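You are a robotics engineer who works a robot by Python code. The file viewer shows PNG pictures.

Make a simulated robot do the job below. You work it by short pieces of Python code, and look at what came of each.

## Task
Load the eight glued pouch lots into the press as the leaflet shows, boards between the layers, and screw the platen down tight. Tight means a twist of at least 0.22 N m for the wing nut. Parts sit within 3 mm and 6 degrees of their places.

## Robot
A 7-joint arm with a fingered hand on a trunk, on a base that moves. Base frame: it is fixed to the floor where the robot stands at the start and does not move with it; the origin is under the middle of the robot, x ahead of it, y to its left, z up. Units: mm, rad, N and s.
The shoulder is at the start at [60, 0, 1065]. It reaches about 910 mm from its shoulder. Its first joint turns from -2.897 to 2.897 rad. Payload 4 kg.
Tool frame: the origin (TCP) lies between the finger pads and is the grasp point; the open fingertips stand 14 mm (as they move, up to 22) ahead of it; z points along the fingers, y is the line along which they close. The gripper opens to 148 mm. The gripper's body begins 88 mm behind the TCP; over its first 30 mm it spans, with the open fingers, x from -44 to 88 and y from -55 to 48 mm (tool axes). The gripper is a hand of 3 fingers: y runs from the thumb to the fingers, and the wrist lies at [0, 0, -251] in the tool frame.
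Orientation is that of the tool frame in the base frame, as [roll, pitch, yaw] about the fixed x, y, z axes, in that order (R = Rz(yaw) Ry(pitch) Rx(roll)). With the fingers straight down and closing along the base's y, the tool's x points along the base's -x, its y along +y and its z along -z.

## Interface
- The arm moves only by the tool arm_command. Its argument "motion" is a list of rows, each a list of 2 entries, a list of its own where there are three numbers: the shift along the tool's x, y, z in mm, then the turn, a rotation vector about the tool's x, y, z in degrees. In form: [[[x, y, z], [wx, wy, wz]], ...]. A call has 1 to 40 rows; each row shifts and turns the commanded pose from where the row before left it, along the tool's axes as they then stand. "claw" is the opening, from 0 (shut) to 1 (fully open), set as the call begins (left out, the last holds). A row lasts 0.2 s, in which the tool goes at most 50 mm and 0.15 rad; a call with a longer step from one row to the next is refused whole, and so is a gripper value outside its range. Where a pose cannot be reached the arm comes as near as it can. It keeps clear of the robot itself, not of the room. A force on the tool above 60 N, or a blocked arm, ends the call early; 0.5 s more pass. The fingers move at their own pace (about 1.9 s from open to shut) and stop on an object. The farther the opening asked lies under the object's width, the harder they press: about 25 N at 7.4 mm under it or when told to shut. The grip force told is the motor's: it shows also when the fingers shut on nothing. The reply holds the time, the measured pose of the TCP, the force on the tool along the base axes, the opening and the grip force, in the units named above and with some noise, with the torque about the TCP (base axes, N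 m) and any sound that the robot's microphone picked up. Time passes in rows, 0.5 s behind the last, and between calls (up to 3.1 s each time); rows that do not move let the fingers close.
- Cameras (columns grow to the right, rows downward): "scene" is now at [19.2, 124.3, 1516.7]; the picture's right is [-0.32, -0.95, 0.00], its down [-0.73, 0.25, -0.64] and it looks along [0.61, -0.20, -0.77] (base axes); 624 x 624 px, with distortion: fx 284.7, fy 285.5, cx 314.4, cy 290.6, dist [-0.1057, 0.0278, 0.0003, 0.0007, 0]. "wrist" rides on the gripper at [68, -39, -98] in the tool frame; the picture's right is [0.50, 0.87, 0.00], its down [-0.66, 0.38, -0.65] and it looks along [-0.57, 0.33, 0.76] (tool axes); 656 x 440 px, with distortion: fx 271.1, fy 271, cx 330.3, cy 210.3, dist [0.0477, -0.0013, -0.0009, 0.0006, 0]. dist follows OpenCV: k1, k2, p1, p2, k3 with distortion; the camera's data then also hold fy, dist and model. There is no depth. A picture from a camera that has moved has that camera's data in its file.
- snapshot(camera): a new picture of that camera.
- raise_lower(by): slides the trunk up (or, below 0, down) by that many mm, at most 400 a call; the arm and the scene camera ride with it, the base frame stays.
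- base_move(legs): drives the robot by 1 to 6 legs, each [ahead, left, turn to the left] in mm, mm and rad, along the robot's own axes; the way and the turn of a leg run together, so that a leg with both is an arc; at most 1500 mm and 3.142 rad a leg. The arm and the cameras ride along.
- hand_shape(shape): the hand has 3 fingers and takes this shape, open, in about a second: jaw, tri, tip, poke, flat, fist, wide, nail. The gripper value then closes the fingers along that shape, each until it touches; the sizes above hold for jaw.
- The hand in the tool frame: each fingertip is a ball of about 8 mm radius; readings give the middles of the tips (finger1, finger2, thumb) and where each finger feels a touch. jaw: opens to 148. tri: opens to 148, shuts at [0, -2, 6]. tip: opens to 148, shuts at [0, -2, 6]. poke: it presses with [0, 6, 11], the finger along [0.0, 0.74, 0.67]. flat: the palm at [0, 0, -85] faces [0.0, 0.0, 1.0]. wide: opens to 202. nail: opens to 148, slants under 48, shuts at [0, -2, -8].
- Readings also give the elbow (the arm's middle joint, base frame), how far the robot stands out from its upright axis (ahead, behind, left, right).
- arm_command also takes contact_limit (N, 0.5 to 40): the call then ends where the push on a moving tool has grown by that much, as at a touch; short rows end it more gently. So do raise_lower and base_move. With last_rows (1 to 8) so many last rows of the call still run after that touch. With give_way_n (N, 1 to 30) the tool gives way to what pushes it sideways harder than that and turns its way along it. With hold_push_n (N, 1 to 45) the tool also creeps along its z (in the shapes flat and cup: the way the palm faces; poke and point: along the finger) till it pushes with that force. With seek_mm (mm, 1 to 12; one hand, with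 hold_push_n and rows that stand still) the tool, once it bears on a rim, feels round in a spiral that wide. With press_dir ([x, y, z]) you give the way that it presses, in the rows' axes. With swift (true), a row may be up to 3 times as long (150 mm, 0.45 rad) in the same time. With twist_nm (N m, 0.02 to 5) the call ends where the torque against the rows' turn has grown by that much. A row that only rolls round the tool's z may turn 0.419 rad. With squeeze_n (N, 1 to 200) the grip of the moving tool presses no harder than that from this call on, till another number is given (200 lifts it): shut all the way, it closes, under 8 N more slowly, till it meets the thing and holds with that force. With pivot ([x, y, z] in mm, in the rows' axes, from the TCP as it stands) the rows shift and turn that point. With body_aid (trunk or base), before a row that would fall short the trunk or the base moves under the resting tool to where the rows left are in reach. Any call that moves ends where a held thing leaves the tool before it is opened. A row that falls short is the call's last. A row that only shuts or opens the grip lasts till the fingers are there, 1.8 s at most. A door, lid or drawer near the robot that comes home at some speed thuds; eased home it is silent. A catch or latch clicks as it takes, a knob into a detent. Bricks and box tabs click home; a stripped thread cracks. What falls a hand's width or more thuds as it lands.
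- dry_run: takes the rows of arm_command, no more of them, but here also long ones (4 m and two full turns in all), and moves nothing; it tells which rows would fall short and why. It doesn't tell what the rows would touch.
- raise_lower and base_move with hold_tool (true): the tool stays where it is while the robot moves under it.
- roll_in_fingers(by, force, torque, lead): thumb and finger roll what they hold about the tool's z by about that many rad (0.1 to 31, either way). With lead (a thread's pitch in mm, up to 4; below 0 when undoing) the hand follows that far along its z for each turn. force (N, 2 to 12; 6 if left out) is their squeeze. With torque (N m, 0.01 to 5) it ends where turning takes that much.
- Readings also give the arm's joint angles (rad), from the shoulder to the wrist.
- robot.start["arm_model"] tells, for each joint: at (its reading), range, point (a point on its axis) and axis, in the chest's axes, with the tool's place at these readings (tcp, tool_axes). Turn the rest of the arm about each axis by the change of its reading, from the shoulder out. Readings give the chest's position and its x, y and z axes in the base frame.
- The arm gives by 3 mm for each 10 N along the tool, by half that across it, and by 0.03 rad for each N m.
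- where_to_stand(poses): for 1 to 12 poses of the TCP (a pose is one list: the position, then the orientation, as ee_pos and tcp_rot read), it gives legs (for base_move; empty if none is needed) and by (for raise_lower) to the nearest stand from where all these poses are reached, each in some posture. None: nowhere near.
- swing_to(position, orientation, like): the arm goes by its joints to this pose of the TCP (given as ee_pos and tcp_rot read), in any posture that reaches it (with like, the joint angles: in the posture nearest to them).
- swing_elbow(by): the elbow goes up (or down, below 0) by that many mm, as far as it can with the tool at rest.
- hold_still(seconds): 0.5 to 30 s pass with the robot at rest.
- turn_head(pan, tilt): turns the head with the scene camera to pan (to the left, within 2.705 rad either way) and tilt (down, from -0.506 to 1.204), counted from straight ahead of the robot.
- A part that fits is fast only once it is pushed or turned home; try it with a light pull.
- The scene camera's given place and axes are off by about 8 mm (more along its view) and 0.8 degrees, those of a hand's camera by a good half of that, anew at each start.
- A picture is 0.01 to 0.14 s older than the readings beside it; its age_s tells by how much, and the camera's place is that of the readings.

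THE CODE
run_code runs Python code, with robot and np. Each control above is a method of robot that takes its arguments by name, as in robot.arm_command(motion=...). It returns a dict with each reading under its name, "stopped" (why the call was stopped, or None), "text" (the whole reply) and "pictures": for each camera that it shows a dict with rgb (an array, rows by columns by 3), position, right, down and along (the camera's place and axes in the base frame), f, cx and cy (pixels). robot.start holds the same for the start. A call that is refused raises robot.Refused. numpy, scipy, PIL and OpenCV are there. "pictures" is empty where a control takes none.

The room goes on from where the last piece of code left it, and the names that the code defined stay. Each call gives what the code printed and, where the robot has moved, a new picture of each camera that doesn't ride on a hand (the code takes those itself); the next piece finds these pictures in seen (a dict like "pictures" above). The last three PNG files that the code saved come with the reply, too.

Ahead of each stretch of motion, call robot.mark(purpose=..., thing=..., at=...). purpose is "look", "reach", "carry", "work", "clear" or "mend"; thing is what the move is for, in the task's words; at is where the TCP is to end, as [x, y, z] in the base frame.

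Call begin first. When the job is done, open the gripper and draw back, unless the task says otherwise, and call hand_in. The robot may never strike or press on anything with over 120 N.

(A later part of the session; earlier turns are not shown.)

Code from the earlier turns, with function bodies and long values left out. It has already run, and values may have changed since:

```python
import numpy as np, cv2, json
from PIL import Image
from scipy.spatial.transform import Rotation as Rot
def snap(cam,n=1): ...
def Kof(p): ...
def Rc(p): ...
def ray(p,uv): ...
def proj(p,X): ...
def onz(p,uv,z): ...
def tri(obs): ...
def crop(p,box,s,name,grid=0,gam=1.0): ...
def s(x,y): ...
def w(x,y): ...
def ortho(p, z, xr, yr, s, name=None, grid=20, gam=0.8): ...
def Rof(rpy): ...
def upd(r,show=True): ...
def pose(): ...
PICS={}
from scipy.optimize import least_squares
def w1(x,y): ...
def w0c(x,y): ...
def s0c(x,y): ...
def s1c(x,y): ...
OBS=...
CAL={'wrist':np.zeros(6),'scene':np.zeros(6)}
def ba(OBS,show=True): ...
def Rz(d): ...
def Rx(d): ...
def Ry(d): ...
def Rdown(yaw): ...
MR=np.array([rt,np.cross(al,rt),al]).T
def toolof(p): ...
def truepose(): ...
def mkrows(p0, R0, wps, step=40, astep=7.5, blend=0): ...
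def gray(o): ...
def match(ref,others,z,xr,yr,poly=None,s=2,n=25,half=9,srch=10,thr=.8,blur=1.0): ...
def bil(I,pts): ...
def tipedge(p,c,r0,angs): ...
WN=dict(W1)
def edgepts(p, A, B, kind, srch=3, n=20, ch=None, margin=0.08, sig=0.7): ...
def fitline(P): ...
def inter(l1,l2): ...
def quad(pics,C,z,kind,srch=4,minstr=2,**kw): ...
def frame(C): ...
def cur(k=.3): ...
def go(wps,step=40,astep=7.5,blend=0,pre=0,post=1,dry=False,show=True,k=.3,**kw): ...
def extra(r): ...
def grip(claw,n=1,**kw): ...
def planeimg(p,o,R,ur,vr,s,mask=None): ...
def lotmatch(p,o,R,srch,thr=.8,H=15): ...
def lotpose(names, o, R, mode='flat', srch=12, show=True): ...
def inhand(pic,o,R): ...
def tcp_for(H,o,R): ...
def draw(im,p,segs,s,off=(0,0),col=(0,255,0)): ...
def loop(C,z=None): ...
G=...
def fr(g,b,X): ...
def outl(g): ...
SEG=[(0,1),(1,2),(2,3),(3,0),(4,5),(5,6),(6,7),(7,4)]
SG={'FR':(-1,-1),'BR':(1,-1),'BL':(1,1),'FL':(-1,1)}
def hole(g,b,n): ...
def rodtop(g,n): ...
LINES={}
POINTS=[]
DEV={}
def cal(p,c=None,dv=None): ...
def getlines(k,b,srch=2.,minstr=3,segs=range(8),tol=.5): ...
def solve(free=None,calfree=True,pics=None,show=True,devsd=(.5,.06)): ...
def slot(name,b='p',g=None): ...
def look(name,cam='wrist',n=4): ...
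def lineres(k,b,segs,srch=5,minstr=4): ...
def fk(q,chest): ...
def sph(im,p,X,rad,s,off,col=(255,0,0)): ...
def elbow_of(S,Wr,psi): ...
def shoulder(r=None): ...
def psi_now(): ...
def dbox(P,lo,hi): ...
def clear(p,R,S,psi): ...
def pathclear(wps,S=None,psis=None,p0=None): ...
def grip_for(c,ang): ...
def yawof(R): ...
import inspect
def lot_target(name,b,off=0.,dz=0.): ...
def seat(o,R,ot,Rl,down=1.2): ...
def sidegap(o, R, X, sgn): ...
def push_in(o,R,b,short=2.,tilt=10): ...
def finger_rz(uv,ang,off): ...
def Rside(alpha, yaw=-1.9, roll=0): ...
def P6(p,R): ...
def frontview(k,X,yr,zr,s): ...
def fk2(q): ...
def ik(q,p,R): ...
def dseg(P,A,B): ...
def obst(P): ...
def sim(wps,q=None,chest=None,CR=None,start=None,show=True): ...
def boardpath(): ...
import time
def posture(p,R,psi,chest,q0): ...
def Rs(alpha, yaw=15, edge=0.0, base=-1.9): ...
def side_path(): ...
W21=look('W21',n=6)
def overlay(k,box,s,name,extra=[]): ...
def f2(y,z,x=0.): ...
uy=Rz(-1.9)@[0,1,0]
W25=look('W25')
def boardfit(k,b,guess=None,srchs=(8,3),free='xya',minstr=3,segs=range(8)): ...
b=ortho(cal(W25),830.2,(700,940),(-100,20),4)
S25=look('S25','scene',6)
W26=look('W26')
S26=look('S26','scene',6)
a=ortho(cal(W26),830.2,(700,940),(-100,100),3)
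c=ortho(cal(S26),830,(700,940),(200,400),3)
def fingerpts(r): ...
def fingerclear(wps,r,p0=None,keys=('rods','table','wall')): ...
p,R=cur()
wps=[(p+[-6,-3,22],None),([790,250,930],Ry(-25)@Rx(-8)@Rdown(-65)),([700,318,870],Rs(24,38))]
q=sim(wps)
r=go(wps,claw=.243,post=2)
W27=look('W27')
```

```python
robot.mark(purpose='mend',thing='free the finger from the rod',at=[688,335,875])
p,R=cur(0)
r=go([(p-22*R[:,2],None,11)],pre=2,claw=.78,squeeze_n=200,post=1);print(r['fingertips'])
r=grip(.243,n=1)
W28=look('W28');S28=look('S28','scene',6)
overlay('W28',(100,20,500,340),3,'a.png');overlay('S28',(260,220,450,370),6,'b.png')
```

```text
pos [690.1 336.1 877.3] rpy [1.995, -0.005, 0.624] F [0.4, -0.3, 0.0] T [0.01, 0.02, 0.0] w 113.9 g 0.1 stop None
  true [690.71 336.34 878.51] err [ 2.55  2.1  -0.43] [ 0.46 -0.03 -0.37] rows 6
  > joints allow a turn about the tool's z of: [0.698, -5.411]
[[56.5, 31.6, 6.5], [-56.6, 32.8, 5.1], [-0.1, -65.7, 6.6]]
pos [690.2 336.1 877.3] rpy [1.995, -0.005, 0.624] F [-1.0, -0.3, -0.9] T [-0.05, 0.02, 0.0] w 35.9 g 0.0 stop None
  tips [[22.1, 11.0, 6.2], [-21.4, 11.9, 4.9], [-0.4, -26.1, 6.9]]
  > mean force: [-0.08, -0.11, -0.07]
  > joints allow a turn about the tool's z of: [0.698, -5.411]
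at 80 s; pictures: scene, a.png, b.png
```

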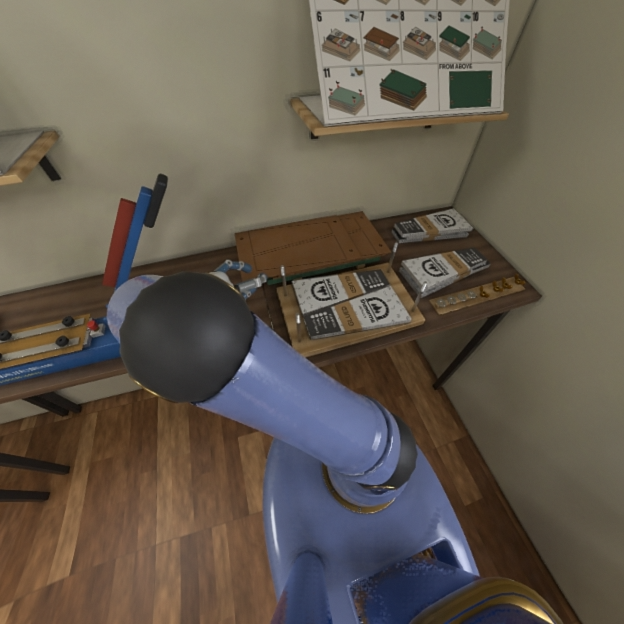

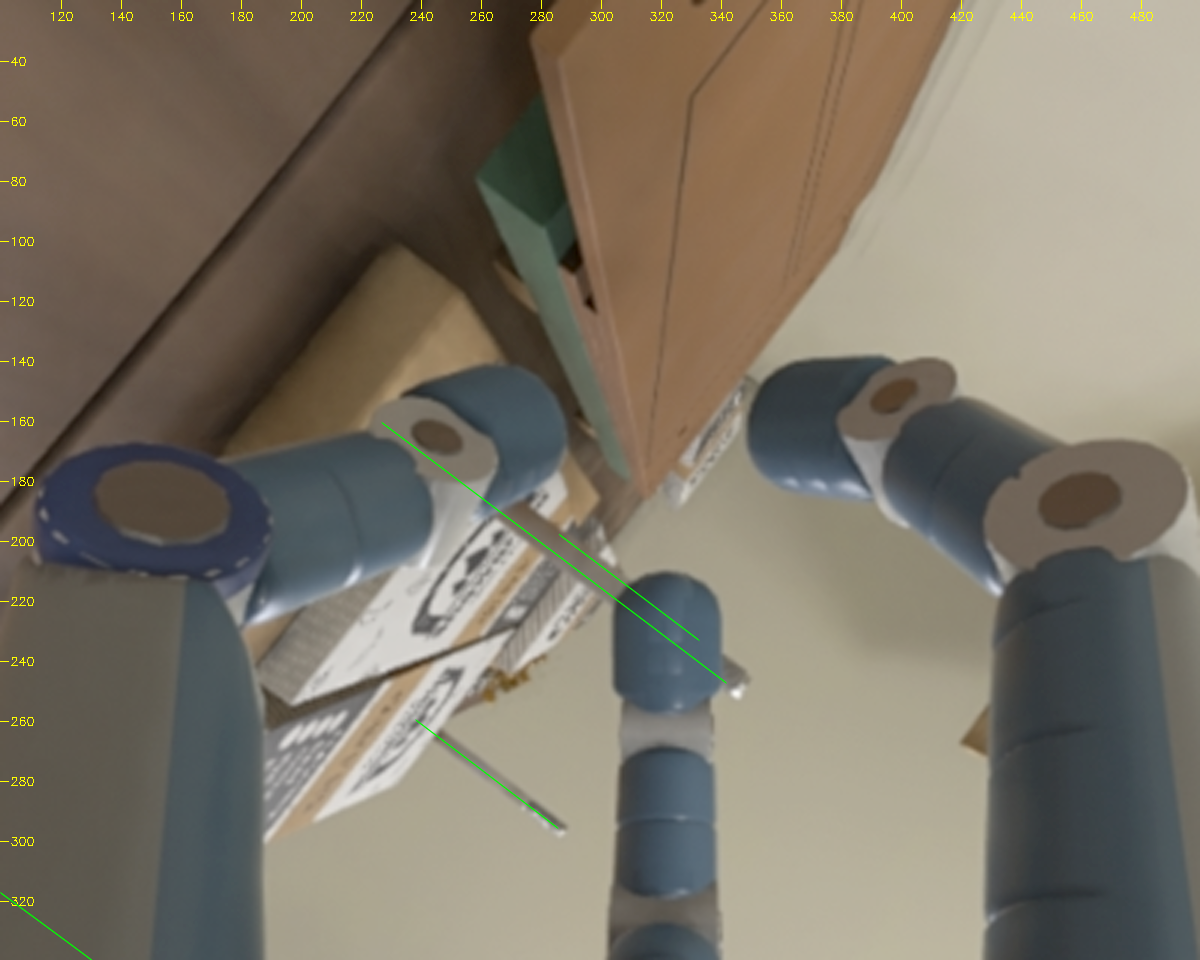

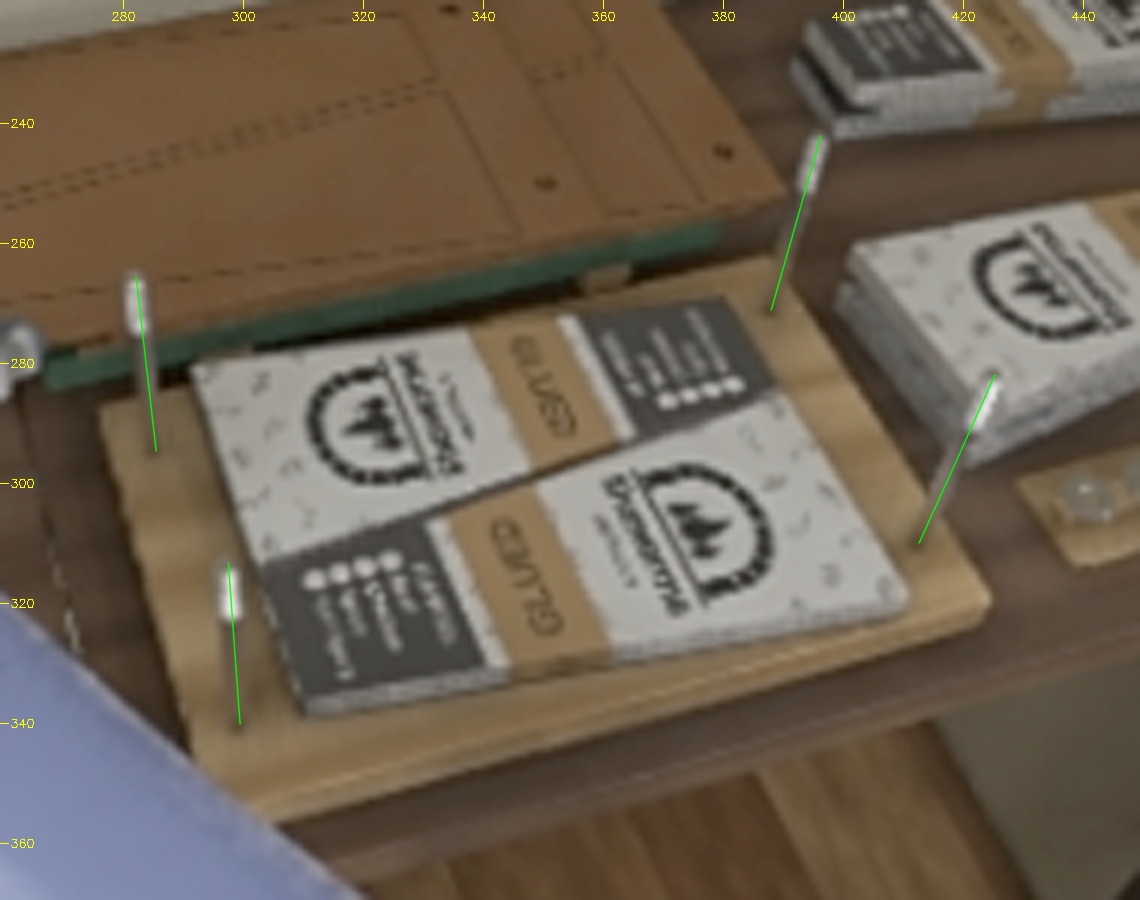

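```python
def handmask(p,tips=None):
    # rough mask of the hand in a wrist picture
    tips=np.array(p['tips']);m=np.zeros(p['rgb'].shape[:2],np.uint8);q=cal(dict(WN,name=None))
    for i in range(3):
        F=fingerpts(np.hypot(*tips[i,:2]))[7*i:7*i+7]
        for a,b in zip(F[:-1],F[1:]):
            for t in np.linspace(0,1,5):
                X=a+(b-a)*t;d=X[:3]-q['position'];D=np.linalg.norm(d)
                if d@q['along']<8: continue
                d/=D;e1=np.cross(d,[0,0,1]);e1/=np.linalg.norm(e1);e2=np.cross(d,e1);k=(X[3]+1.5)
                pts=proj(q,[X[:3]+k*(np.cos(u)*e1+np.sin(u)*e2) for u in np.linspace(0,6.283,16)])
                if np.abs(pts).max()<3000: cv2.fillConvexPoly(m,pts.astype(np.int32),1)
    m[368:]=1
    return m
def rodpts(k,n,zs,srch=5.,dia=7.8,minstr=2.5):
    p=PICS[k];q=cal(p);I=p['f32'];m=handmask(p) if p['cam']=='wrist' else None;out=[]
    for z in zs:
        X=rodtop(G,n);X[2]=z;d=X-q['position']
        if d@q['along']<15: continue
        s_=np.cross(d,[0,0,1.]);s_/=np.linalg.norm(s_);D=np.linalg.norm(d);off=np.arange(-srch-dia,srch+dia+.01,.1)*max(1,D/250)
        sc=max(1,D/250);P=X+off[:,None,None]*s_+np.linspace(-2,2,5)[None,:,None]*np.array([0,0,1.]);uv=proj(q,P.reshape(-1,3)).reshape(len(off),5,2)
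        if uv.min()<2 or uv[...,0].max()>I.shape[1]-3 or uv[...,1].max()>I.shape[0]-3: continue
        v=bil(I,uv).mean(1);v=cv2.GaussianBlur(v[None],(0,0),max(3,.6*D/271/.1/sc))[0];g=np.linalg.norm(np.gradient(v,axis=0),axis=1)*10/sc*D/271
        h=int(round(dia/2/.1/sc));sc_=np.sqrt(np.roll(g,h)*np.roll(g,-h));ok=np.abs(off)<=srch*sc;i=np.argmax(np.where(ok,sc_,0))
        if sc_[i]<minstr: continue
        if m is not None and m[uv[i-h:i+h+1,2,1].astype(int),uv[i-h:i+h+1,2,0].astype(int)].any(): continue
        w_=max(3,h//3);a=i-h-w_+np.argmax(g[i-h-w_:i-h+w_+1]);b=i+h-w_+np.argmax(g[i+h-w_:i+h+w_+1])
        out.append((z,(off[a]+off[b])/2,off[b]-off[a],sc_[i],*((uv[a,2]+uv[b,2])/2)))
    return np.array(out).reshape(-1,6)
for k in('W1','W10','W19','W21','W27','W28'):
    for n in SG:
        e=rodpts(k,n,np.arange(840,905,6.))
        if len(e)>1: print(k,n,'D %d'%np.linalg.norm(rodtop(G,n)-PICS[k]['position']),'off',e[:,1].round(1),'dia',np.median(e[:,2]).round(1))
ims=[]
for k,n in(('W27','BL'),('W27','FR'),('W27','BR'),('W28','BL'),('W28','FR'),('W21','FL'),('W21','BL'),('W19','FR'),('W10','BR')):
    q=cal(PICS[k]);X=rodtop(G,n);d=X-q['position'];s_=np.cross(d,[0,0,1.]);s_/=np.linalg.norm(s_)
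    im=planeimg(q,X,np.array([s_,[0,0,-1.],np.cross(s_,[0,0,-1.])]).T,(-10,10),(-12,36),8);cv2.line(im,(0,96),(160,96),(0,255,0));cv2.line(im,(80,0),(80,60),(0,255,0));cv2.putText(im,k+n+' %d'%np.degrees(np.arcsin(d[2]/np.linalg.norm(d))),(2,14),0,.45,(255,0,0));ims.append(im)
Image.fromarray(np.hstack(ims)).save('a.png')
```

```text
W1 FR D 282 off [-0.1  0.1  0.1 -5.9 -5.  -5.2] dia 7.6
W1 BR D 298 off [ 0.2  0.3  0.2  0.1  0.1  0.7  0.7  0.4  0.4  0.1 -0. ] dia 7.7
W10 BR D 295 off [ 0.5 -0.5 -0.9 -0.5  0.1  0.1  1.3  0.2  6.   0.2  0.1] dia 8.2
W19 FR D 261 off [ 0.5  0.4  0.2  0.2  4.9  3.9  1.   0.9 -2.1  0.7] dia 8.1
W19 BR D 288 off [1.3 1.3 1.5 6. ] dia 7.8
W21 BR D 486 off [8.4 2.4 7.9 9.9 1.8 1.3 1.1 1.  1. ] dia 8.2
W21 BL D 247 off [ 5.  -0.1  0.1  0.1  4.8  0.8  0.8  0.5  0.4  0.2  0.1] dia 6.4
W21 FL D 206 off [0.6 0.5 0.6 0.8 0.7 1.  0.5 0.7 0.8 0.8 0.8] dia 8.2
W27 FR D 497 off [-1.7 -1.7 -1.7 -1.8 -1.7 -1.8 -1.8 -2.8 -1.9 -2.2 -2.3] dia 7.2
W27 BR D 473 off [-5.  -1.9  6.6 -1.7 -1.8  6.   5.9  5.5 -1.4 -1.5 -1.3] dia 6.8
W27 BL D 182 off [ 3.9  5.7 -1.8 -1.8 -2.1 -1.9 -2.1] dia 7.4
W28 FR D 513 off [-1.  -1.  -1.  -1.  -1.2 -0.9 -1.  -1.4 -1.7 -0.2  0.1] dia 7.4
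W28 BR D 492 off [-7.1 -2.8] dia 5.7
W28 BL D 200 off [ 5.6 -1.8 -1.8 -2.4 -2.1 -2.4] dia 7.5
at 80 s; pictures: a.png
```

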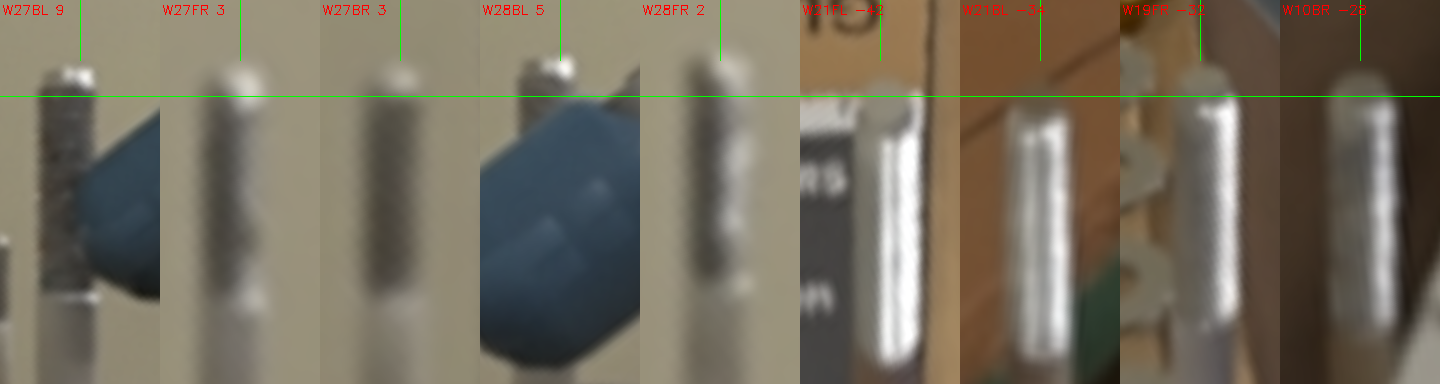

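```python
def addrod(k,n,zs=np.arange(836,905,4.),tol=.45,**kw):
    e=rodpts(k,n,zs,**kw)
    if len(e)<3: return 0
    sc=max(1,np.linalg.norm(rodtop(G,n)-PICS[k]['position'])/300)
    cnt=[(np.abs(e[:,1]-v)<tol*sc).sum() for v in e[:,1]];c=e[np.argmax(cnt),1];ok=np.abs(e[:,1]-c)<tol*sc
    if ok.sum()<3: return 0
    RODS[k,n]=e[ok,4:6];return int(ok.sum()),round(float(e[ok,1].mean()),1)
RODS={}
src=inspect.getsource(solve) if False else None
def solve(free=None,calfree=True,pics=None,show=True,devsd=(.6,.06)):
    free=list(G) if free is None else free
    use=lambda k: pics is None or k in pics
    LL={k:v for k,v in LINES.items() if use(k[0])};LL.update({(k[0],'rod',k[1]):v for k,v in RODS.items() if use(k[0])});PP=[x for x in POINTS if use(x[0])]
    OO={n:o for n,o in OBS.items() if all(use(k) for k in o)} if calfree else {}
    ks=sorted({k[0] for k in LL}|{x[0] for x in PP}|{k for o in OO.values() for k in o})
    names=list(OO);nf=len(free);RC={k:Rc(PICS[k]) for k in ks}
    LR={k:ray(PICS[k[0]],v)@RC[k[0]] for k,v in LL.items()}
    OR={(n,k):(ray(PICS[k],uv)@RC[k])[0] for n in names for k,uv in OO[n].items()}
    PR=[(ray(PICS[x[0]],x[2])@RC[x[0]])[0] for x in PP]
    c0=np.r_[CAL['wrist'],CAL['scene']]
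    def un(x):
        g=dict(G);g.update(zip(free,x[:nf]));c=x[nf:nf+12];dv=x[nf+12:].reshape(-1,6);return g,c,dv
    def res(x,parts=False):
        g,c,dv=un(x);Q={};Rw=Rot.from_rotvec(np.radians([c[3:6],c[9:12]])).as_matrix();Rd=Rot.from_rotvec(np.radians(dv[:,3:])).as_matrix()
        for i,k in enumerate(ks):
            j=int(PICS[k]['cam']!='wrist');Q[k]=(PICS[k]['position']+RC[k]@c[6*j:6*j+3]+dv[i,:3],Rd[i]@RC[k]@Rw[j])
        r=[];O={b:fr(g,b,outl(g)) for b in {k[1] for k in LL} if b!='rod'};HR={n:hole(g,'p',n) for n in SG}
        for (k,b,i),d in LR.items():
            c_,R=Q[k];A,B=(HR[i],HR[i]+[0,0,100]) if b=='rod' else (O[b][SEG[i][0]],O[b][SEG[i][1]]);n=np.cross(A-c_,B-c_);n/=np.linalg.norm(n)
            r.append(d@(R.T@n)*275/(.25*np.sqrt(max(1,len(d)/3))))
        for (k,f,uv,sd),d in zip(PP,PR):
            c_,R=Q[k];v=R.T@(f(g)-c_);r.append((v/np.linalg.norm(v)-d)*275/sd)
        for n in names:
            A=np.zeros((3,3));b=np.zeros(3);ds={k:Q[k][1]@OR[n,k] for k in OO[n]}
            for k,d in ds.items(): M_=np.eye(3)-np.outer(d,d);A+=M_;b+=M_@Q[k][0]
            X=np.linalg.solve(A,b)
            r.append(np.concatenate([((X-Q[k][0])/np.linalg.norm(X-Q[k][0])-d)*275/.4 for k,d in ds.items()]))
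        if parts: return r
        r.append(c/np.array([4,4,4,.4,.4,.4,8,8,8,.5,.5,.5]) if calfree else (c-c0)/.001)
        r.append((dv/np.array([devsd[0]]*3+[devsd[1]]*3)).ravel());r.append((x[:nf]-[G[k] for k in free])/30)
        return np.concatenate(r)
    x0=np.r_[[G[k] for k in free],c0,np.concatenate([DEV.get(k,np.zeros(6)) for k in ks])]
    o=least_squares(res,x0,loss='soft_l1',x_scale='jac',max_nfev=15)
    g,c,dv=un(o.x);G.update({k:float(v) for k,v in g.items()});CAL['wrist']=c[:6];CAL['scene']=c[6:]
    for i,k in enumerate(ks): DEV[k]=dv[i]
    sd=np.sqrt(np.diag(np.linalg.inv(o.jac.T@o.jac)))
    if show:
        print({k:(round(float(G[k]),2),round(float(sd[i]),2)) for i,k in enumerate(free)})
        if calfree: print('wrist',c[:6],sd[nf:nf+6],'tool',MR@c[:3],'scene',c[6:])
        print({k:np.round(DEV[k][:3],1).tolist() for k in ks});print('cost',o.cost,len(o.fun))
        rr=res(o.x,True);print('bad',[(k,round(float(np.abs(v).mean()),1)) for k,v in zip(list(LR)+[(x[0],'pt',i) for i,x in enumerate(PP)]+names,rr) if np.abs(v).mean()>1.5])
for k,ns in(('W1',['FR','BR']),('W10',['BR']),('W19',['FR','BR']),('W21',['BL','FL','BR']),('W27',['FR','BR','BL']),('W28',['FR','BL'])):
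    print(k,[addrod(k,n,srch=3.5) for n in ns])
POINTS[:]=[x for x in POINTS if 'rodtop' not in x[1].__code__.co_names]
def addtip(k,n,dx,dz,sd=.5):
    q=cal(PICS[k]);X=rodtop(G,n);s_=np.cross(X-q['position'],[0,0,1.]);s_/=np.linalg.norm(s_)
    POINTS.append((k,lambda g,n=n:rodtop(g,n),proj(q,X+dx*s_+[0,0,dz])[0],sd))
addtip('W27','BL',-1.8,3.2);addtip('W28','BL',-1.9,4.3);addtip('W28','FR',-1,4.3,.7);addtip('W27','FR',-1.8,3.5,.7);addtip('W21','FL',.7,-1.3);addtip('W19','FR',.7,1.2);addtip('W21','BL',.3,-.5,.8)
POINTS.append(('W1',lambda g:rodtop(g,'FR'),w1(1110,160),.5))
for k in('W19','W21','W22','W24'): print(k,getlines(k,'b1',3,3))
for k in('W26','W27','W28'): print(k,getlines(k,'m',4,3))
for k in('S11','S22'): print(k,getlines(k,'b1',1.5,1))
for k in('S26','S28'): print(k,getlines(k,'m',1.5,1))
t=time.time();solve();print(time.time()-t)
```

```text
W1 [(8, 0.0), (16, 0.2)]
W10 [(13, 0.2)]
W19 [(11, 0.4), (5, 1.3)]
W21 [(13, 0.3), (18, 0.7), (11, 1.4)]
W27 [(18, -1.9), (12, -1.6), (10, -1.8)]
W28 [(16, -1.1), (6, -2.1)]
W19 8
W21 8
W22 6
W24 2
W26 5
W27 5
W28 4
S11 8
S22 6
S26 7
S28 8
{'px': (598.53, 0.44), 'py': (118.56, 0.56), 'pz': (803.77, 0.8), 'pa': (-1.95, 0.06), 'L': (244.91, 0.35), 'Ww': (109.96, 0.22), 'Wn': (57.2, 0.17), 'd': (45.93, 0.08), 'ax': (69.82, 0.12), 'ay': (146.97, 0.25), 'zr': (911.18, 0.8), 'b1x': (822.24, 0.45), 'b1y': (83.18, 0.5), 'b1z': (832.53, 0.79), 'b1a': (-1.9, 0.07), 'mx': (825.31, 0.55), 'my': (190.71, 0.71), 'mz': (832.1, 0.74), 'ma': (-2.29, 0.1)}
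wrist [ 4.91  2.61 -4.16 -0.24 -0.23  0.46] [0.44 0.49 0.89 0.04 0.05 0.05] tool [ 3.1   3.88 -4.86] scene [11.14 -3.13 -9.54  0.05 -0.09 -0.22]
{'S0': [0.0, 0.0, -0.0], 'S1': [0.1, -0.0, -0.0], 'S11': [-0.1, 0.2, 0.1], 'S22': [0.1, 0.2, 0.1], 'S26': [-0.1, 0.0, -0.1], 'S28': [-0.0, -0.7, 0.0], 'W0': [-0.8, -0.9, 0.1], 'W1': [0.1, 0.7, 0.8], 'W10': [0.7, -0.8, 0.2], 'W19': [0.3, 1.0, 0.2], 'W2': [0.0, 0.1, 0.2], 'W21': [0.9, -0.4, 1.0], 'W22': [0.4, 0.1, -0.4], 'W24': [-0.0, -0.4, 0.1], 'W26': [-0.8, -0.1, -1.1], 'W27': [-0.0, -0.1, -0.4], 'W28': [-0.6, 0.2, -1.5], 'W3': [-0.3, 0.6, -0.1], 'W6': [0.8, 0.0, -0.0], 'W7': [-0.5, 0.0, -0.5], 'W8': [0.0, 0.0, -0.0]}
cost 430.25623985453905 2679
bad [(('W0', 'b1', 1), 2.0), (('W0', 'b1', 3), 1.8), (('W0', 'b1', 7), 2.2), (('S1', 'b1', 7), 1.6), (('W27', 'm', 3), 5.4), (('W28', 'm', 3), 6.3), (('S11', 'b1', 3), 1.6), (('S22', 'b1', 3), 1.7), (('S28', 'm', 3), 2.6)]
23.19886088371277
at 80 s; pictures: none, as the robot has not moved
```

```python
for k in[('W27','m',3),('W28','m',3),('S28','m',3)]: LINES.pop(k)
ZT=784.5
_ob=obst
def obst(P):
    o=_ob(P-[0,0,2.5]);o['rods']=np.min([dseg(P,hole(G,'p',n),rodtop(G,n)) for n in SG],axis=0)-4
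    o['base']=dbox((P-fr(G,'p',[0,0,0]))@Rz(G['pa']),[-103.5,-164.5,-20],[103.5,164.5,0]);return o
c_=tri([(cal(W28),(281.3,95.5)),(cal(W21),(100+938/3,60+432/3))]);print('platen corner',c_,Rz(-G['ma'])@(c_[0]-fr(G,'m',[0,0,0])))
print(onz(cal(W21),[(100+938/3,60+432/3),(100+1140/3,60+540/3)],817.3))
def tcp_at(b,X,Y,dz,R,yt=-5.):
    return fr(G,b,[X,Y,dz])-R@[0,yt,6]
Ra,Rb,Rc2=Rs(22,34),Rs(20,28),Rs(20,15)
wps=[(tcp_at('m',-124,130,16,Ra),Ra),(tcp_at('m',-122,124,-2.5,Ra),Ra,10),(tcp_at('m',-95,122,-2.5,Rb),Rb,15)]
rest=[(tcp_at('m',5,120,-2.5,Rc2),Rc2)]
sim(wps+rest);print(fingerclear(wps+rest,26,keys=('rods','table','base')))
```

```text
platen corner (array([725.61, 296.72, 816.11]), [array([-1.7,  0.4]), array([0.7, 0.7])]) [-103.86  101.94  -15.98]
[[723.37 297.78 817.3 ]
 [835.35 292.59 817.3 ]]
[705. 329. 855.] clear 51 table err 0.0 q [-1.15  0.62 -0.5   1.91 -0.99  1.17  2.36] elbow [ 366.  422. 1170.]
[706. 323. 836.] clear 33 table err 0.2 q [-1.14  0.66 -0.5   1.92 -1.    1.13  2.4 ] elbow [ 372.  429. 1161.]
[734. 320. 836.] clear 29 table err 0.0 q [-1.06  0.77 -0.5   1.74 -0.92  1.21  2.33] elbow [ 400.  442. 1134.]
[834. 314. 836.] clear 15 lever err 0.0 q [-0.77  1.11 -0.47  1.02 -0.75  1.49  2.03] elbow [ 497.  433. 1037.]
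[(27, 'table'), (9, 'table'), (7, 'table'), (7, 'table')]
at 80 s; pictures: none, as the robot has not moved
```

```python
robot.mark(purpose='reach',thing='board 1',at=[834,311,836])
r=go(wps[:2],post=2);print(r['elbow'])
W29=look('W29');p,R=truepose()
print('tips',[(Rz(-G['ma'])@(p+R@np.array(t)-fr(G,'m',[0,0,0]))).round(1) for t in r['fingertips']])
HW,HL=103.3,164.4
def bedges(o,R,t=5.):
    C=[np.array(c) for c in([-HW,-HL],[HW,-HL],[HW,HL],[-HW,HL])]
    return [(o+R@[*C[i-1],z],o+R@[*C[i],z]) for i in range(4) for z in(0,-t)]
overlay('W29',(100,0,520,330),3,'a.png',bedges(fr(G,'m',[0,0,0]),Rz(G['ma'])))
```

```text
pos [707.7 324.4 835. ] rpy [1.959, 0.0, 0.564] F [0.1, 1.1, -0.5] T [-0.01, 0.01, 0.0] w 36.5 g 0.0 stop None
  true [708.05 324.2  834.02] err [ 1.65  1.59 -2.46] [0.09 0.23 0.21] rows 5
  > mean force: [0.2, 0.22, -0.23]
  > joints allow a turn about the tool's z of: [2.269, -5.585]
[373.9, 429.9, 1157.2]
tips [array([-97.8, 133. ,  10.3]), array([-135.2,  108.4,   11.4]), array([-124.9,  131.3,  -24.8])]
at 81 s; pictures: scene, a.png
```

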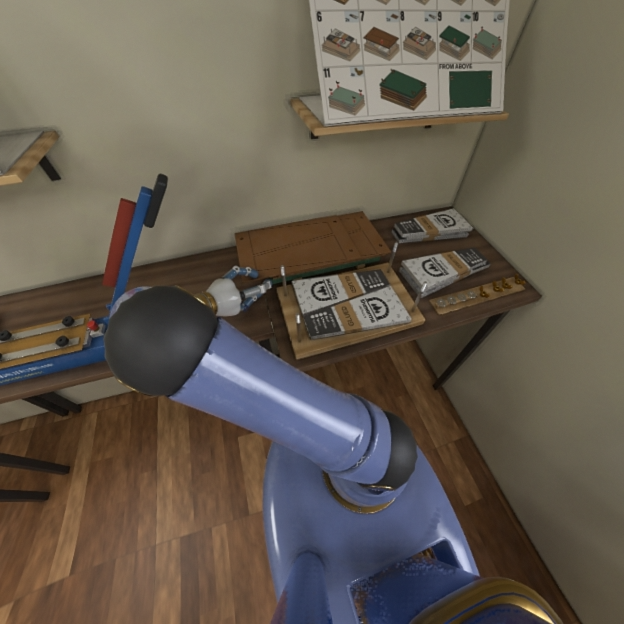

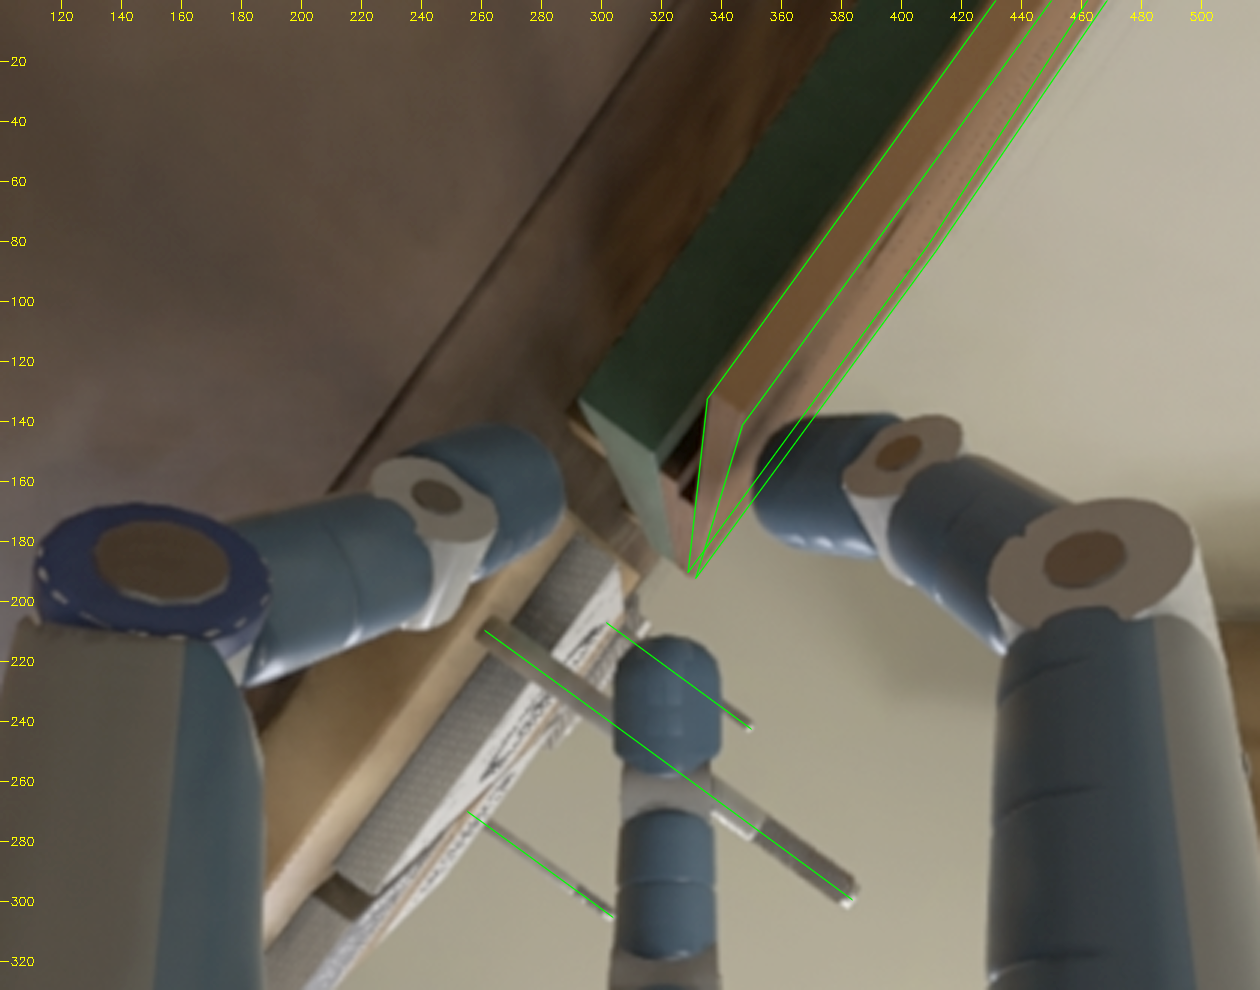

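```python
wps=[(tcp_at('m',-100,120,-1,Rb),Rb,12),(tcp_at('m',5,113,-1,Rc2),Rc2,22)]
r=go(wps,k=.6,post=2);print(r['elbow'],r['joint angles'])
W30=look('W30');S30=look('S30','scene',4);p,R=truepose()
print('tips',[(Rz(-G['ma'])@(p+R@np.array(t)-fr(G,'m',[0,0,0]))).round(1) for t in r['fingertips']])
overlay('W30',(100,0,560,330),2,'a.png',bedges(fr(G,'m',[0,0,0]),Rz(G['ma'])))
```

```text
pos [834.2 308.4 837.3] rpy [1.923, -0.001, 0.226] F [0.4, -0.6, 0.2] T [-0.02, 0.0, -0.03] w 36.5 g 0.0 stop None
  true [833.78 309.07 836.33] err [-0.15  1.83 -1.52] [ 0.2  -0.06 -0.22] rows 9
  > mean force: [0.39, 0.53, 0.27]
  > joints allow a turn about the tool's z of: [1.745, -5.236]
[494.6, 432.4, 1039.4] [-0.773, 1.096, -0.483, 1.042, -0.742, 1.478, 2.035]
tips [array([ 28.3, 115.4,  14.9]), array([-15.1, 104. ,  13.9]), array([  2.7, 121. , -22.6])]
at 83 s; pictures: scene, a.png
```

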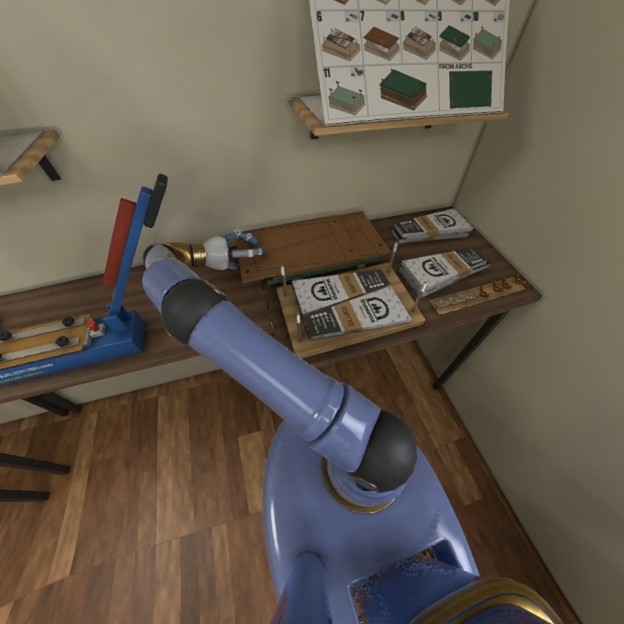

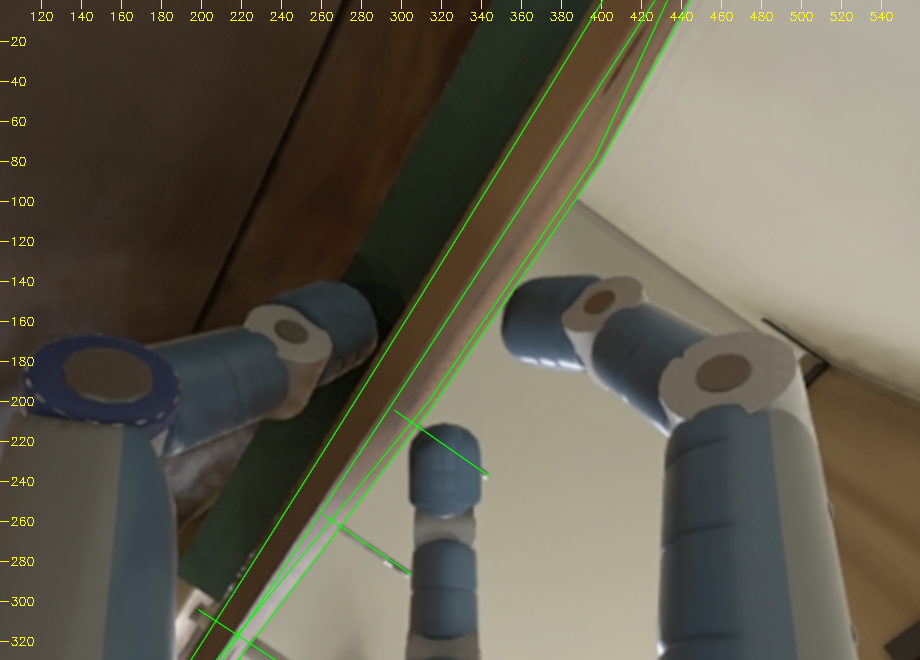

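```python
r=grip(0,n=2,squeeze_n=200)
robot.mark(purpose='carry',thing='board 1',at=[608,232,925])
p,R=cur(0);PV=np.array([0,-3.5,6.]);X0=p+R@PV
def atpv(X,R): return (np.array(X)-R@PV,R)
wps=[atpv(X0+[-1,0,18],Rs(12,15)),atpv(X0+[-3,0,45],Rs(0,15,-3))]
print(fingerclear(wps,14,keys=('table',)));sim(wps)
r=go(wps,step=9,astep=4,k=0,post=4);print(r['fingertips'])
W31=look('W31');S31=look('S31','scene',4)
crop(W31,(0,0,656,440),1.5,'w.png',gam=.7);crop(S31,(130,180,430,330),4,'a.png')
```

```text
pos [832.5 308.3 838.5] rpy [1.919, -0.002, 0.227] F [0.5, -0.9, 3.8] T [-0.25, -0.03, 0.03] w 4.9 g 25.4 stop None
  tips [[5.0, 3.7, 6.2], [-5.5, 3.9, 5.8], [0.5, -14.1, 6.8]]
  > mean force: [0.13, -0.17, 0.47]
  > touch: [-, -, [-0.3, -10.0, 4.4]]
  > joints allow a turn about the tool's z of: [1.745, -5.236]
[(14, 'table'), (24, 'table')]
[833. 308. 855.] clear 24 lever err 0.0 q [-0.81  1.14 -0.53  1.03 -0.81  1.53  2.05] elbow [ 493.  443. 1027.]
[831. 309. 881.] clear 26 lever err 0.3 q [-0.85  1.24 -0.62  1.01 -0.93  1.61  2.05] elbow [491. 458. 998.]
pos [829.2 309.9 880.5] rpy [1.528, 0.015, 0.229] F [-0.2, 1.1, -2.0] T [0.1, 0.02, 0.01] w 6.3 g 25.3 stop None
  true [830.16 310.06 880.2 ] err [-0.42  1.12 -0.5 ] [ 0.44  0.14 -0.08] rows 10
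  > mean force: [0.18, 0.27, -2.0]
  > touch: [-, -, [0.3, -7.3, 5.2]]
  > joints allow a turn about the tool's z of: [1.745, -5.061]
[[3.9, 3.5, 6.6], [-4.8, 3.5, 4.4], [0.4, -11.2, 3.7]]
at 87 s; pictures: scene, w.png, a.png
```

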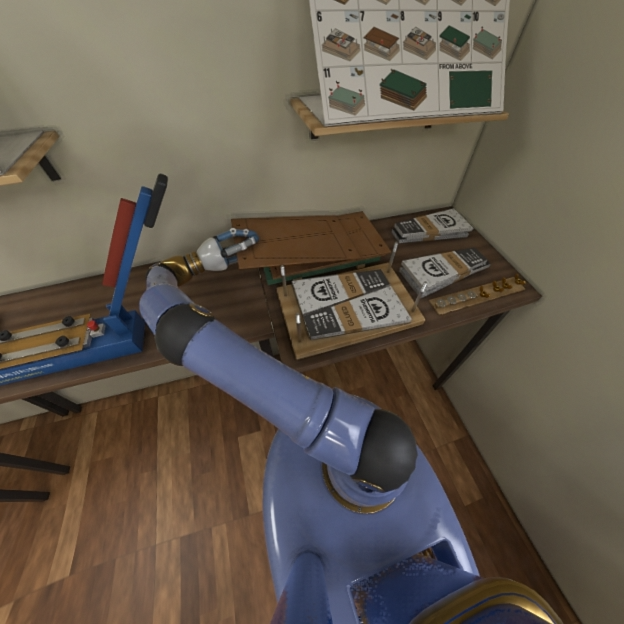

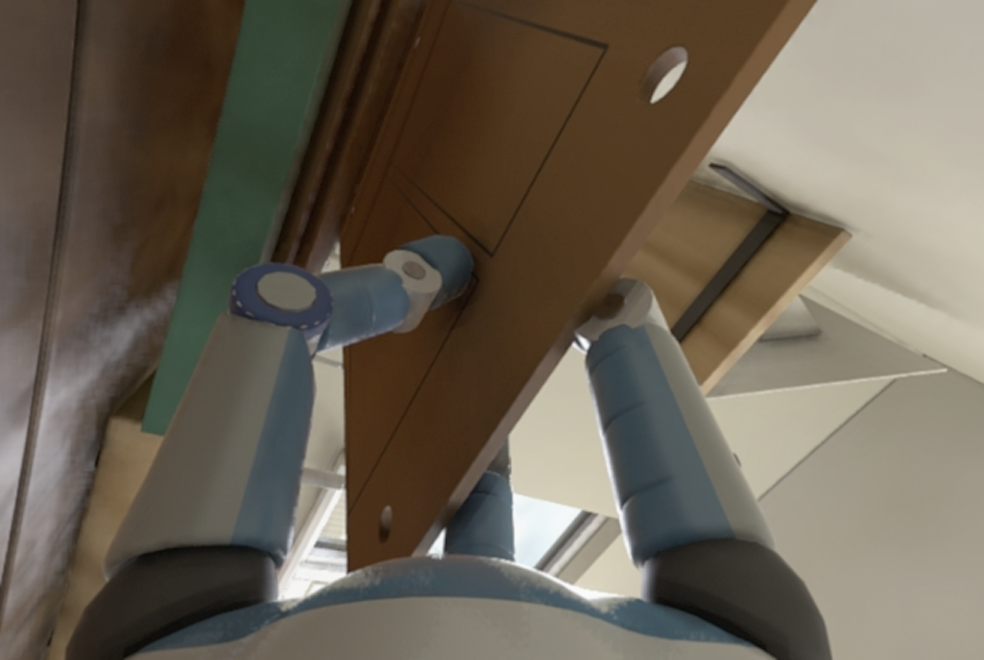

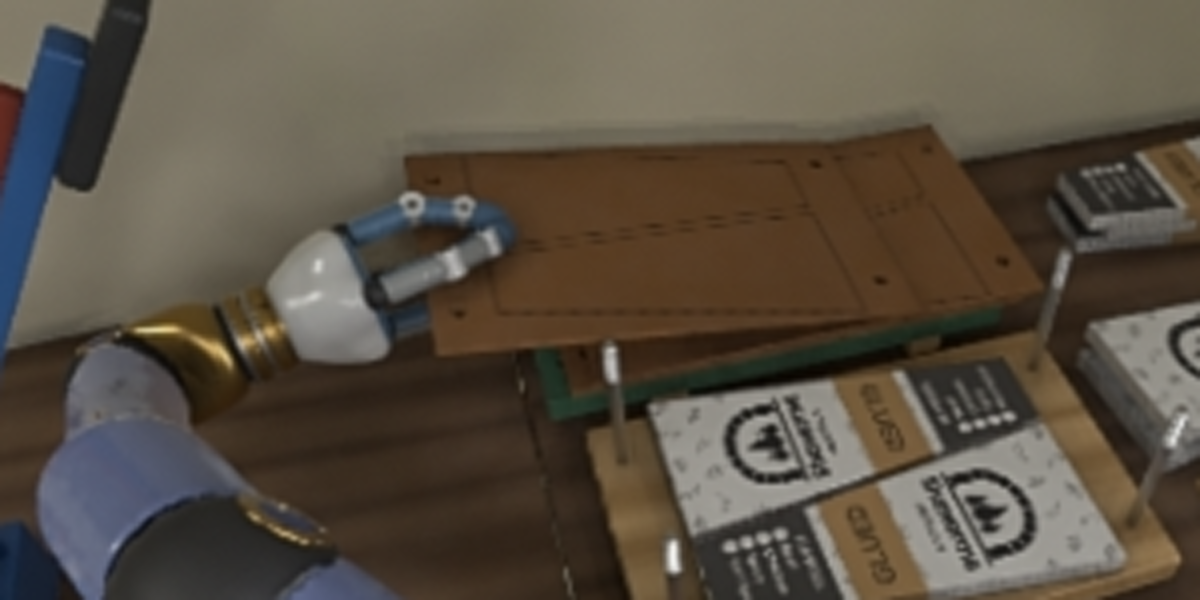

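```python
def bmodel(t=5.,mirror=False,lines=True):
    O=outl(G);U=O*([1,-1,1] if mirror else 1)-[0,0,t]
    C=np.array([[-HW,-HL,0],[HW,-HL,0],[HW,HL,0],[-HW,HL,0.]]);segs=[]
    if lines:
        segs+=[(O[i],O[j],'dark',1) for i,j in SEG]+[(U[i],U[j],'dark',-1) for i,j in SEG]
    for i in range(4):
        n=np.cross(C[i]-C[i-1],[0,0,1.]);n/=np.linalg.norm(n)
        segs+=[(C[i-1],C[i],'edge',(1,n)),(C[i-1]-[0,0,t],C[i]-[0,0,t],'edge',(-1,n))]
    return segs
def bsegs(p,o,R,model):
    c=R.T@(p['position']-o);out=[]
    for A,B,kind,s in model:
        if kind=='dark':
            if (c[2]-A[2])*s>3: out.append((A,B,'dark'))
        else:
            f=(c[2]-A[2])*s[0]>0;sd=(c-A)@s[1]>0
            if f!=sd or (f and sd and p['cam']=='wrist'): out.append((A,B,'step'))
    return out
def bfit(names,o,R,model,srchs=(8,4,2,1.5),show=True,holes=None,prior=(4,3),sw=.5):
    o=np.array(o,float);o0,R0=o.copy(),R.copy();ps=[cal(PICS[k]) for k in names];ms=[handmask(p) if p['cam']=='wrist' else None for p in ps]
    for sr in srchs:
        obs=[]
        for p,m in zip(ps,ms):
            wr=p['cam']=='wrist'
            for A,B,kind in bsegs(p,o,R,model):
                e=edgepts(p,o+R@A,o+R@B,kind,sr if wr else min(sr,max(1.2,sr/2.5)),n=40 if wr else 16,margin=.03)
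                e=e[e[:,2]>(1.5 if kind=='dark' else 2.5)]
                if wr and len(e):
                    e=e[m[e[:,1].astype(int),e[:,0].astype(int)]==0] if kind=='step' else e
                if len(e)>2: obs.append((p,A,B,ray(p,e[:,:2]),(1 if wr else sw)/np.sqrt(max(1,len(e)/8)),kind,e))
        def un(x): return o+x[:3],Rot.from_rotvec(np.radians(x[3:])).as_matrix()@R
        def res(x):
            oo,RR=un(x);r_=[]
            for p,A,B,d,w_,*_ in obs:
                n=np.cross(oo+RR@A-p['position'],oo+RR@B-p['position']);r_.append(d@n/np.linalg.norm(n)*275*w_)
            for k,n,z,uv in holes or []:
                r_.append((proj(cal(PICS[k]),oo+RR@[SG[n][0]*G['ax'],SG[n][1]*G['ay'],z])[0]-uv)*1.)
            return np.concatenate(r_+[(oo-o0)/prior[0]*.2,Rot.from_matrix(RR@R0.T).as_rotvec(degrees=True)/prior[1]*.2])
        s_=least_squares(res,np.zeros(6),loss='cauchy',f_scale=max(.25,sr/8));o,R=un(s_.x)
    e=Rot.from_matrix(R).as_euler('ZYX',degrees=True)
    if show: print(names,'board',o,'yaw,roll(y),tilt(x)',e,'segs',len(obs),'inl %.2f'%np.mean(np.abs(s_.fun)<.3),'sd',np.sqrt(np.diag(np.linalg.inv(s_.jac.T@s_.jac)))*.25)
    return o,R
def bshow(k,o,R,model,name,box=None,s=2,rods=True):
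    p=cal(PICS[k]);box=box or (0,0,*p['rgb'].shape[1::-1]);im=crop(p,box,s,None,20,gam=.6)
    draw(im,p,[(o+R@A,o+R@B) for A,B,_ in bsegs(p,o,R,model)],s,box[:2])
    z=0 if (R.T@(p['position']-o))[2]>0 else model[-1][0][2]
    for n in SG: draw(im,p,loop([o+R@[SG[n][0]*G['ax']+5.2*np.cos(a),SG[n][1]*G['ay']+5.2*np.sin(a),z] for a in np.linspace(0,6.283,13)[:-1]]),s,box[:2],(255,255,0))
    if rods: draw(im,p,[(hole(G,'p',n),rodtop(G,n)) for n in SG],s,box[:2],(0,255,255))
    if name: Image.fromarray(im).save(name)
    return im
BM=bmodel()
p,R=truepose();Rg=Rz(-2.3)@Rx(8.8);og=p+R@[0,-4,6]-Rg@[4,114,-2.5]
ob_,Rb_=bfit(['S31'],og,Rg,BM);
ob_,Rb_=bfit(['W31'],ob_,Rb_,BM[16:],holes=[('W31','BL',-5,(664/1.5,75/1.5)),('W31','FL',-5,(385/1.5,523/1.5))])
bshow('W31',ob_,Rb_,BM,'w.png')
```

```text
['S31'] board [823.47 194.07 859.08] yaw,roll(y),tilt(x) [-1.73 -0.05  9.88] segs 12 inl 0.89 sd [1.74 0.4  1.45 0.3  0.24 0.25]
['W31'] board [821.47 193.66 860.23] yaw,roll(y),tilt(x) [-2.5  -0.14  9.98] segs 3 inl 0.86 sd [0.42 0.18 0.1  0.04 0.16 0.25]
at 87 s; pictures: w.png
```

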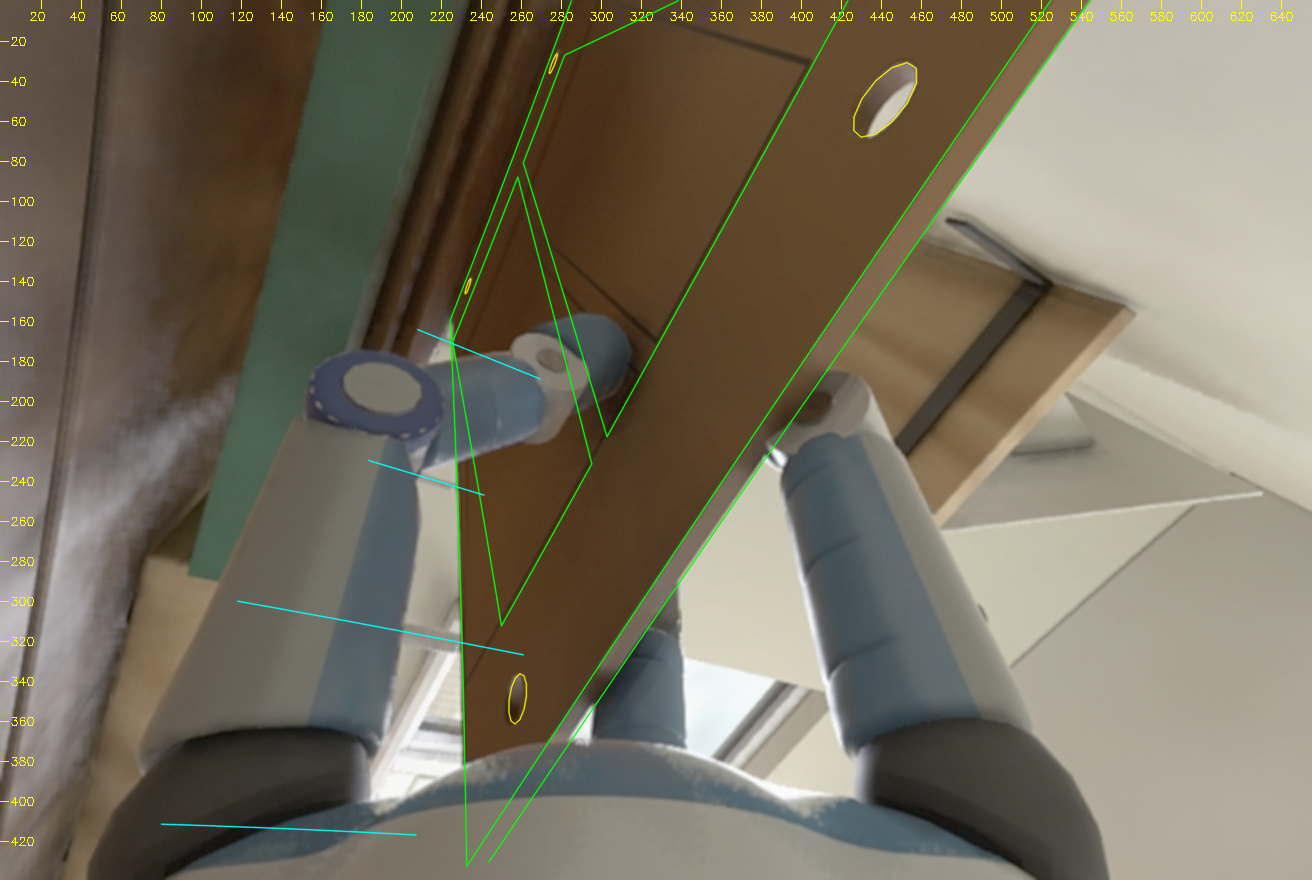

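```python
BM=bmodel(mirror=True)
ob_,Rb_=bfit(['W31'],ob_,Rb_,BM);HB=inhand('W31',ob_,Rb_);print(HB[0])
wps=[atpv(X0+[-10,-2,72],Rs(0,15,-11)),atpv(X0+[-14,-5,98],Rs(0,15,-15))];sim(wps)
r=go(wps,step=12,astep=4,k=0,post=5);print(r['fingertips'])
W32=look('W32');S32=look('S32','scene',4)
def bnow(k,H): p=PICS[k];return p['tcp']+p['R']@H[0],p['R']@H[1]
ob_,Rb_=bfit(['W32'],*bnow('W32',HB),BM,srchs=(14,8,4,2,1.5));HB=inhand('W32',ob_,Rb_);print(HB[0]);bfit(['S32'],ob_,Rb_,BM)
bshow('W32',ob_,Rb_,BM,'w.png',s=1.5)
```

```text
['W31'] board [822.15 194.51 859.67] yaw,roll(y),tilt(x) [-1.96 -0.01  9.78] segs 9 inl 0.92 sd [0.08 0.12 0.06 0.03 0.04 0.07]
[-33.51 -25.71 109.79]
[824. 307. 907.] clear 34 table err 0.2 q [-0.89  1.24 -0.68  1.08 -1.    1.63  2.04] elbow [483. 466. 998.]
[820. 304. 932.] clear 39 lever err 0.2 q [-0.92  1.21 -0.71  1.13 -1.05  1.63  2.02] elbow [ 476.  468. 1007.]
pos [820.  304.8 932.7] rpy [1.322, 0.06, 0.222] F [-0.5, -0.6, -2.4] T [0.31, 0.0, -0.05] w 6.2 g 24.8 stop None
  true [819.93 305.25 932.67] err [0.33 0.78 0.29] [ 0.26 -0.46  0.04] rows 11
  > mean force: [0.03, -0.17, -2.87]
  > touch: [[33.0, 11.3, -39.9], [-34.2, 10.5, -56.9], [0.2, -7.0, 5.6]]
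  > joints allow a turn about the tool's z of: [1.047, -5.061]
[[3.9, 3.5, 6.6], [-4.8, 3.5, 4.4], [0.4, -11.2, 3.7]]
['W32'] board [812.29 187.75 933.13] yaw,roll(y),tilt(x) [-1.72 -0.9  -0.54] segs 11 inl 0.97 sd [0.05 0.12 0.06 0.03 0.04 0.05]
[-33.18 -29.44 109.08]
['S32'] board [811.79 186.82 931.14] yaw,roll(y),tilt(x) [-1.67 -0.78 -0.44] segs 12 inl 0.92 sd [1.26 0.34 0.92 0.27 0.21 0.22]
at 89 s; pictures: scene, w.png
```

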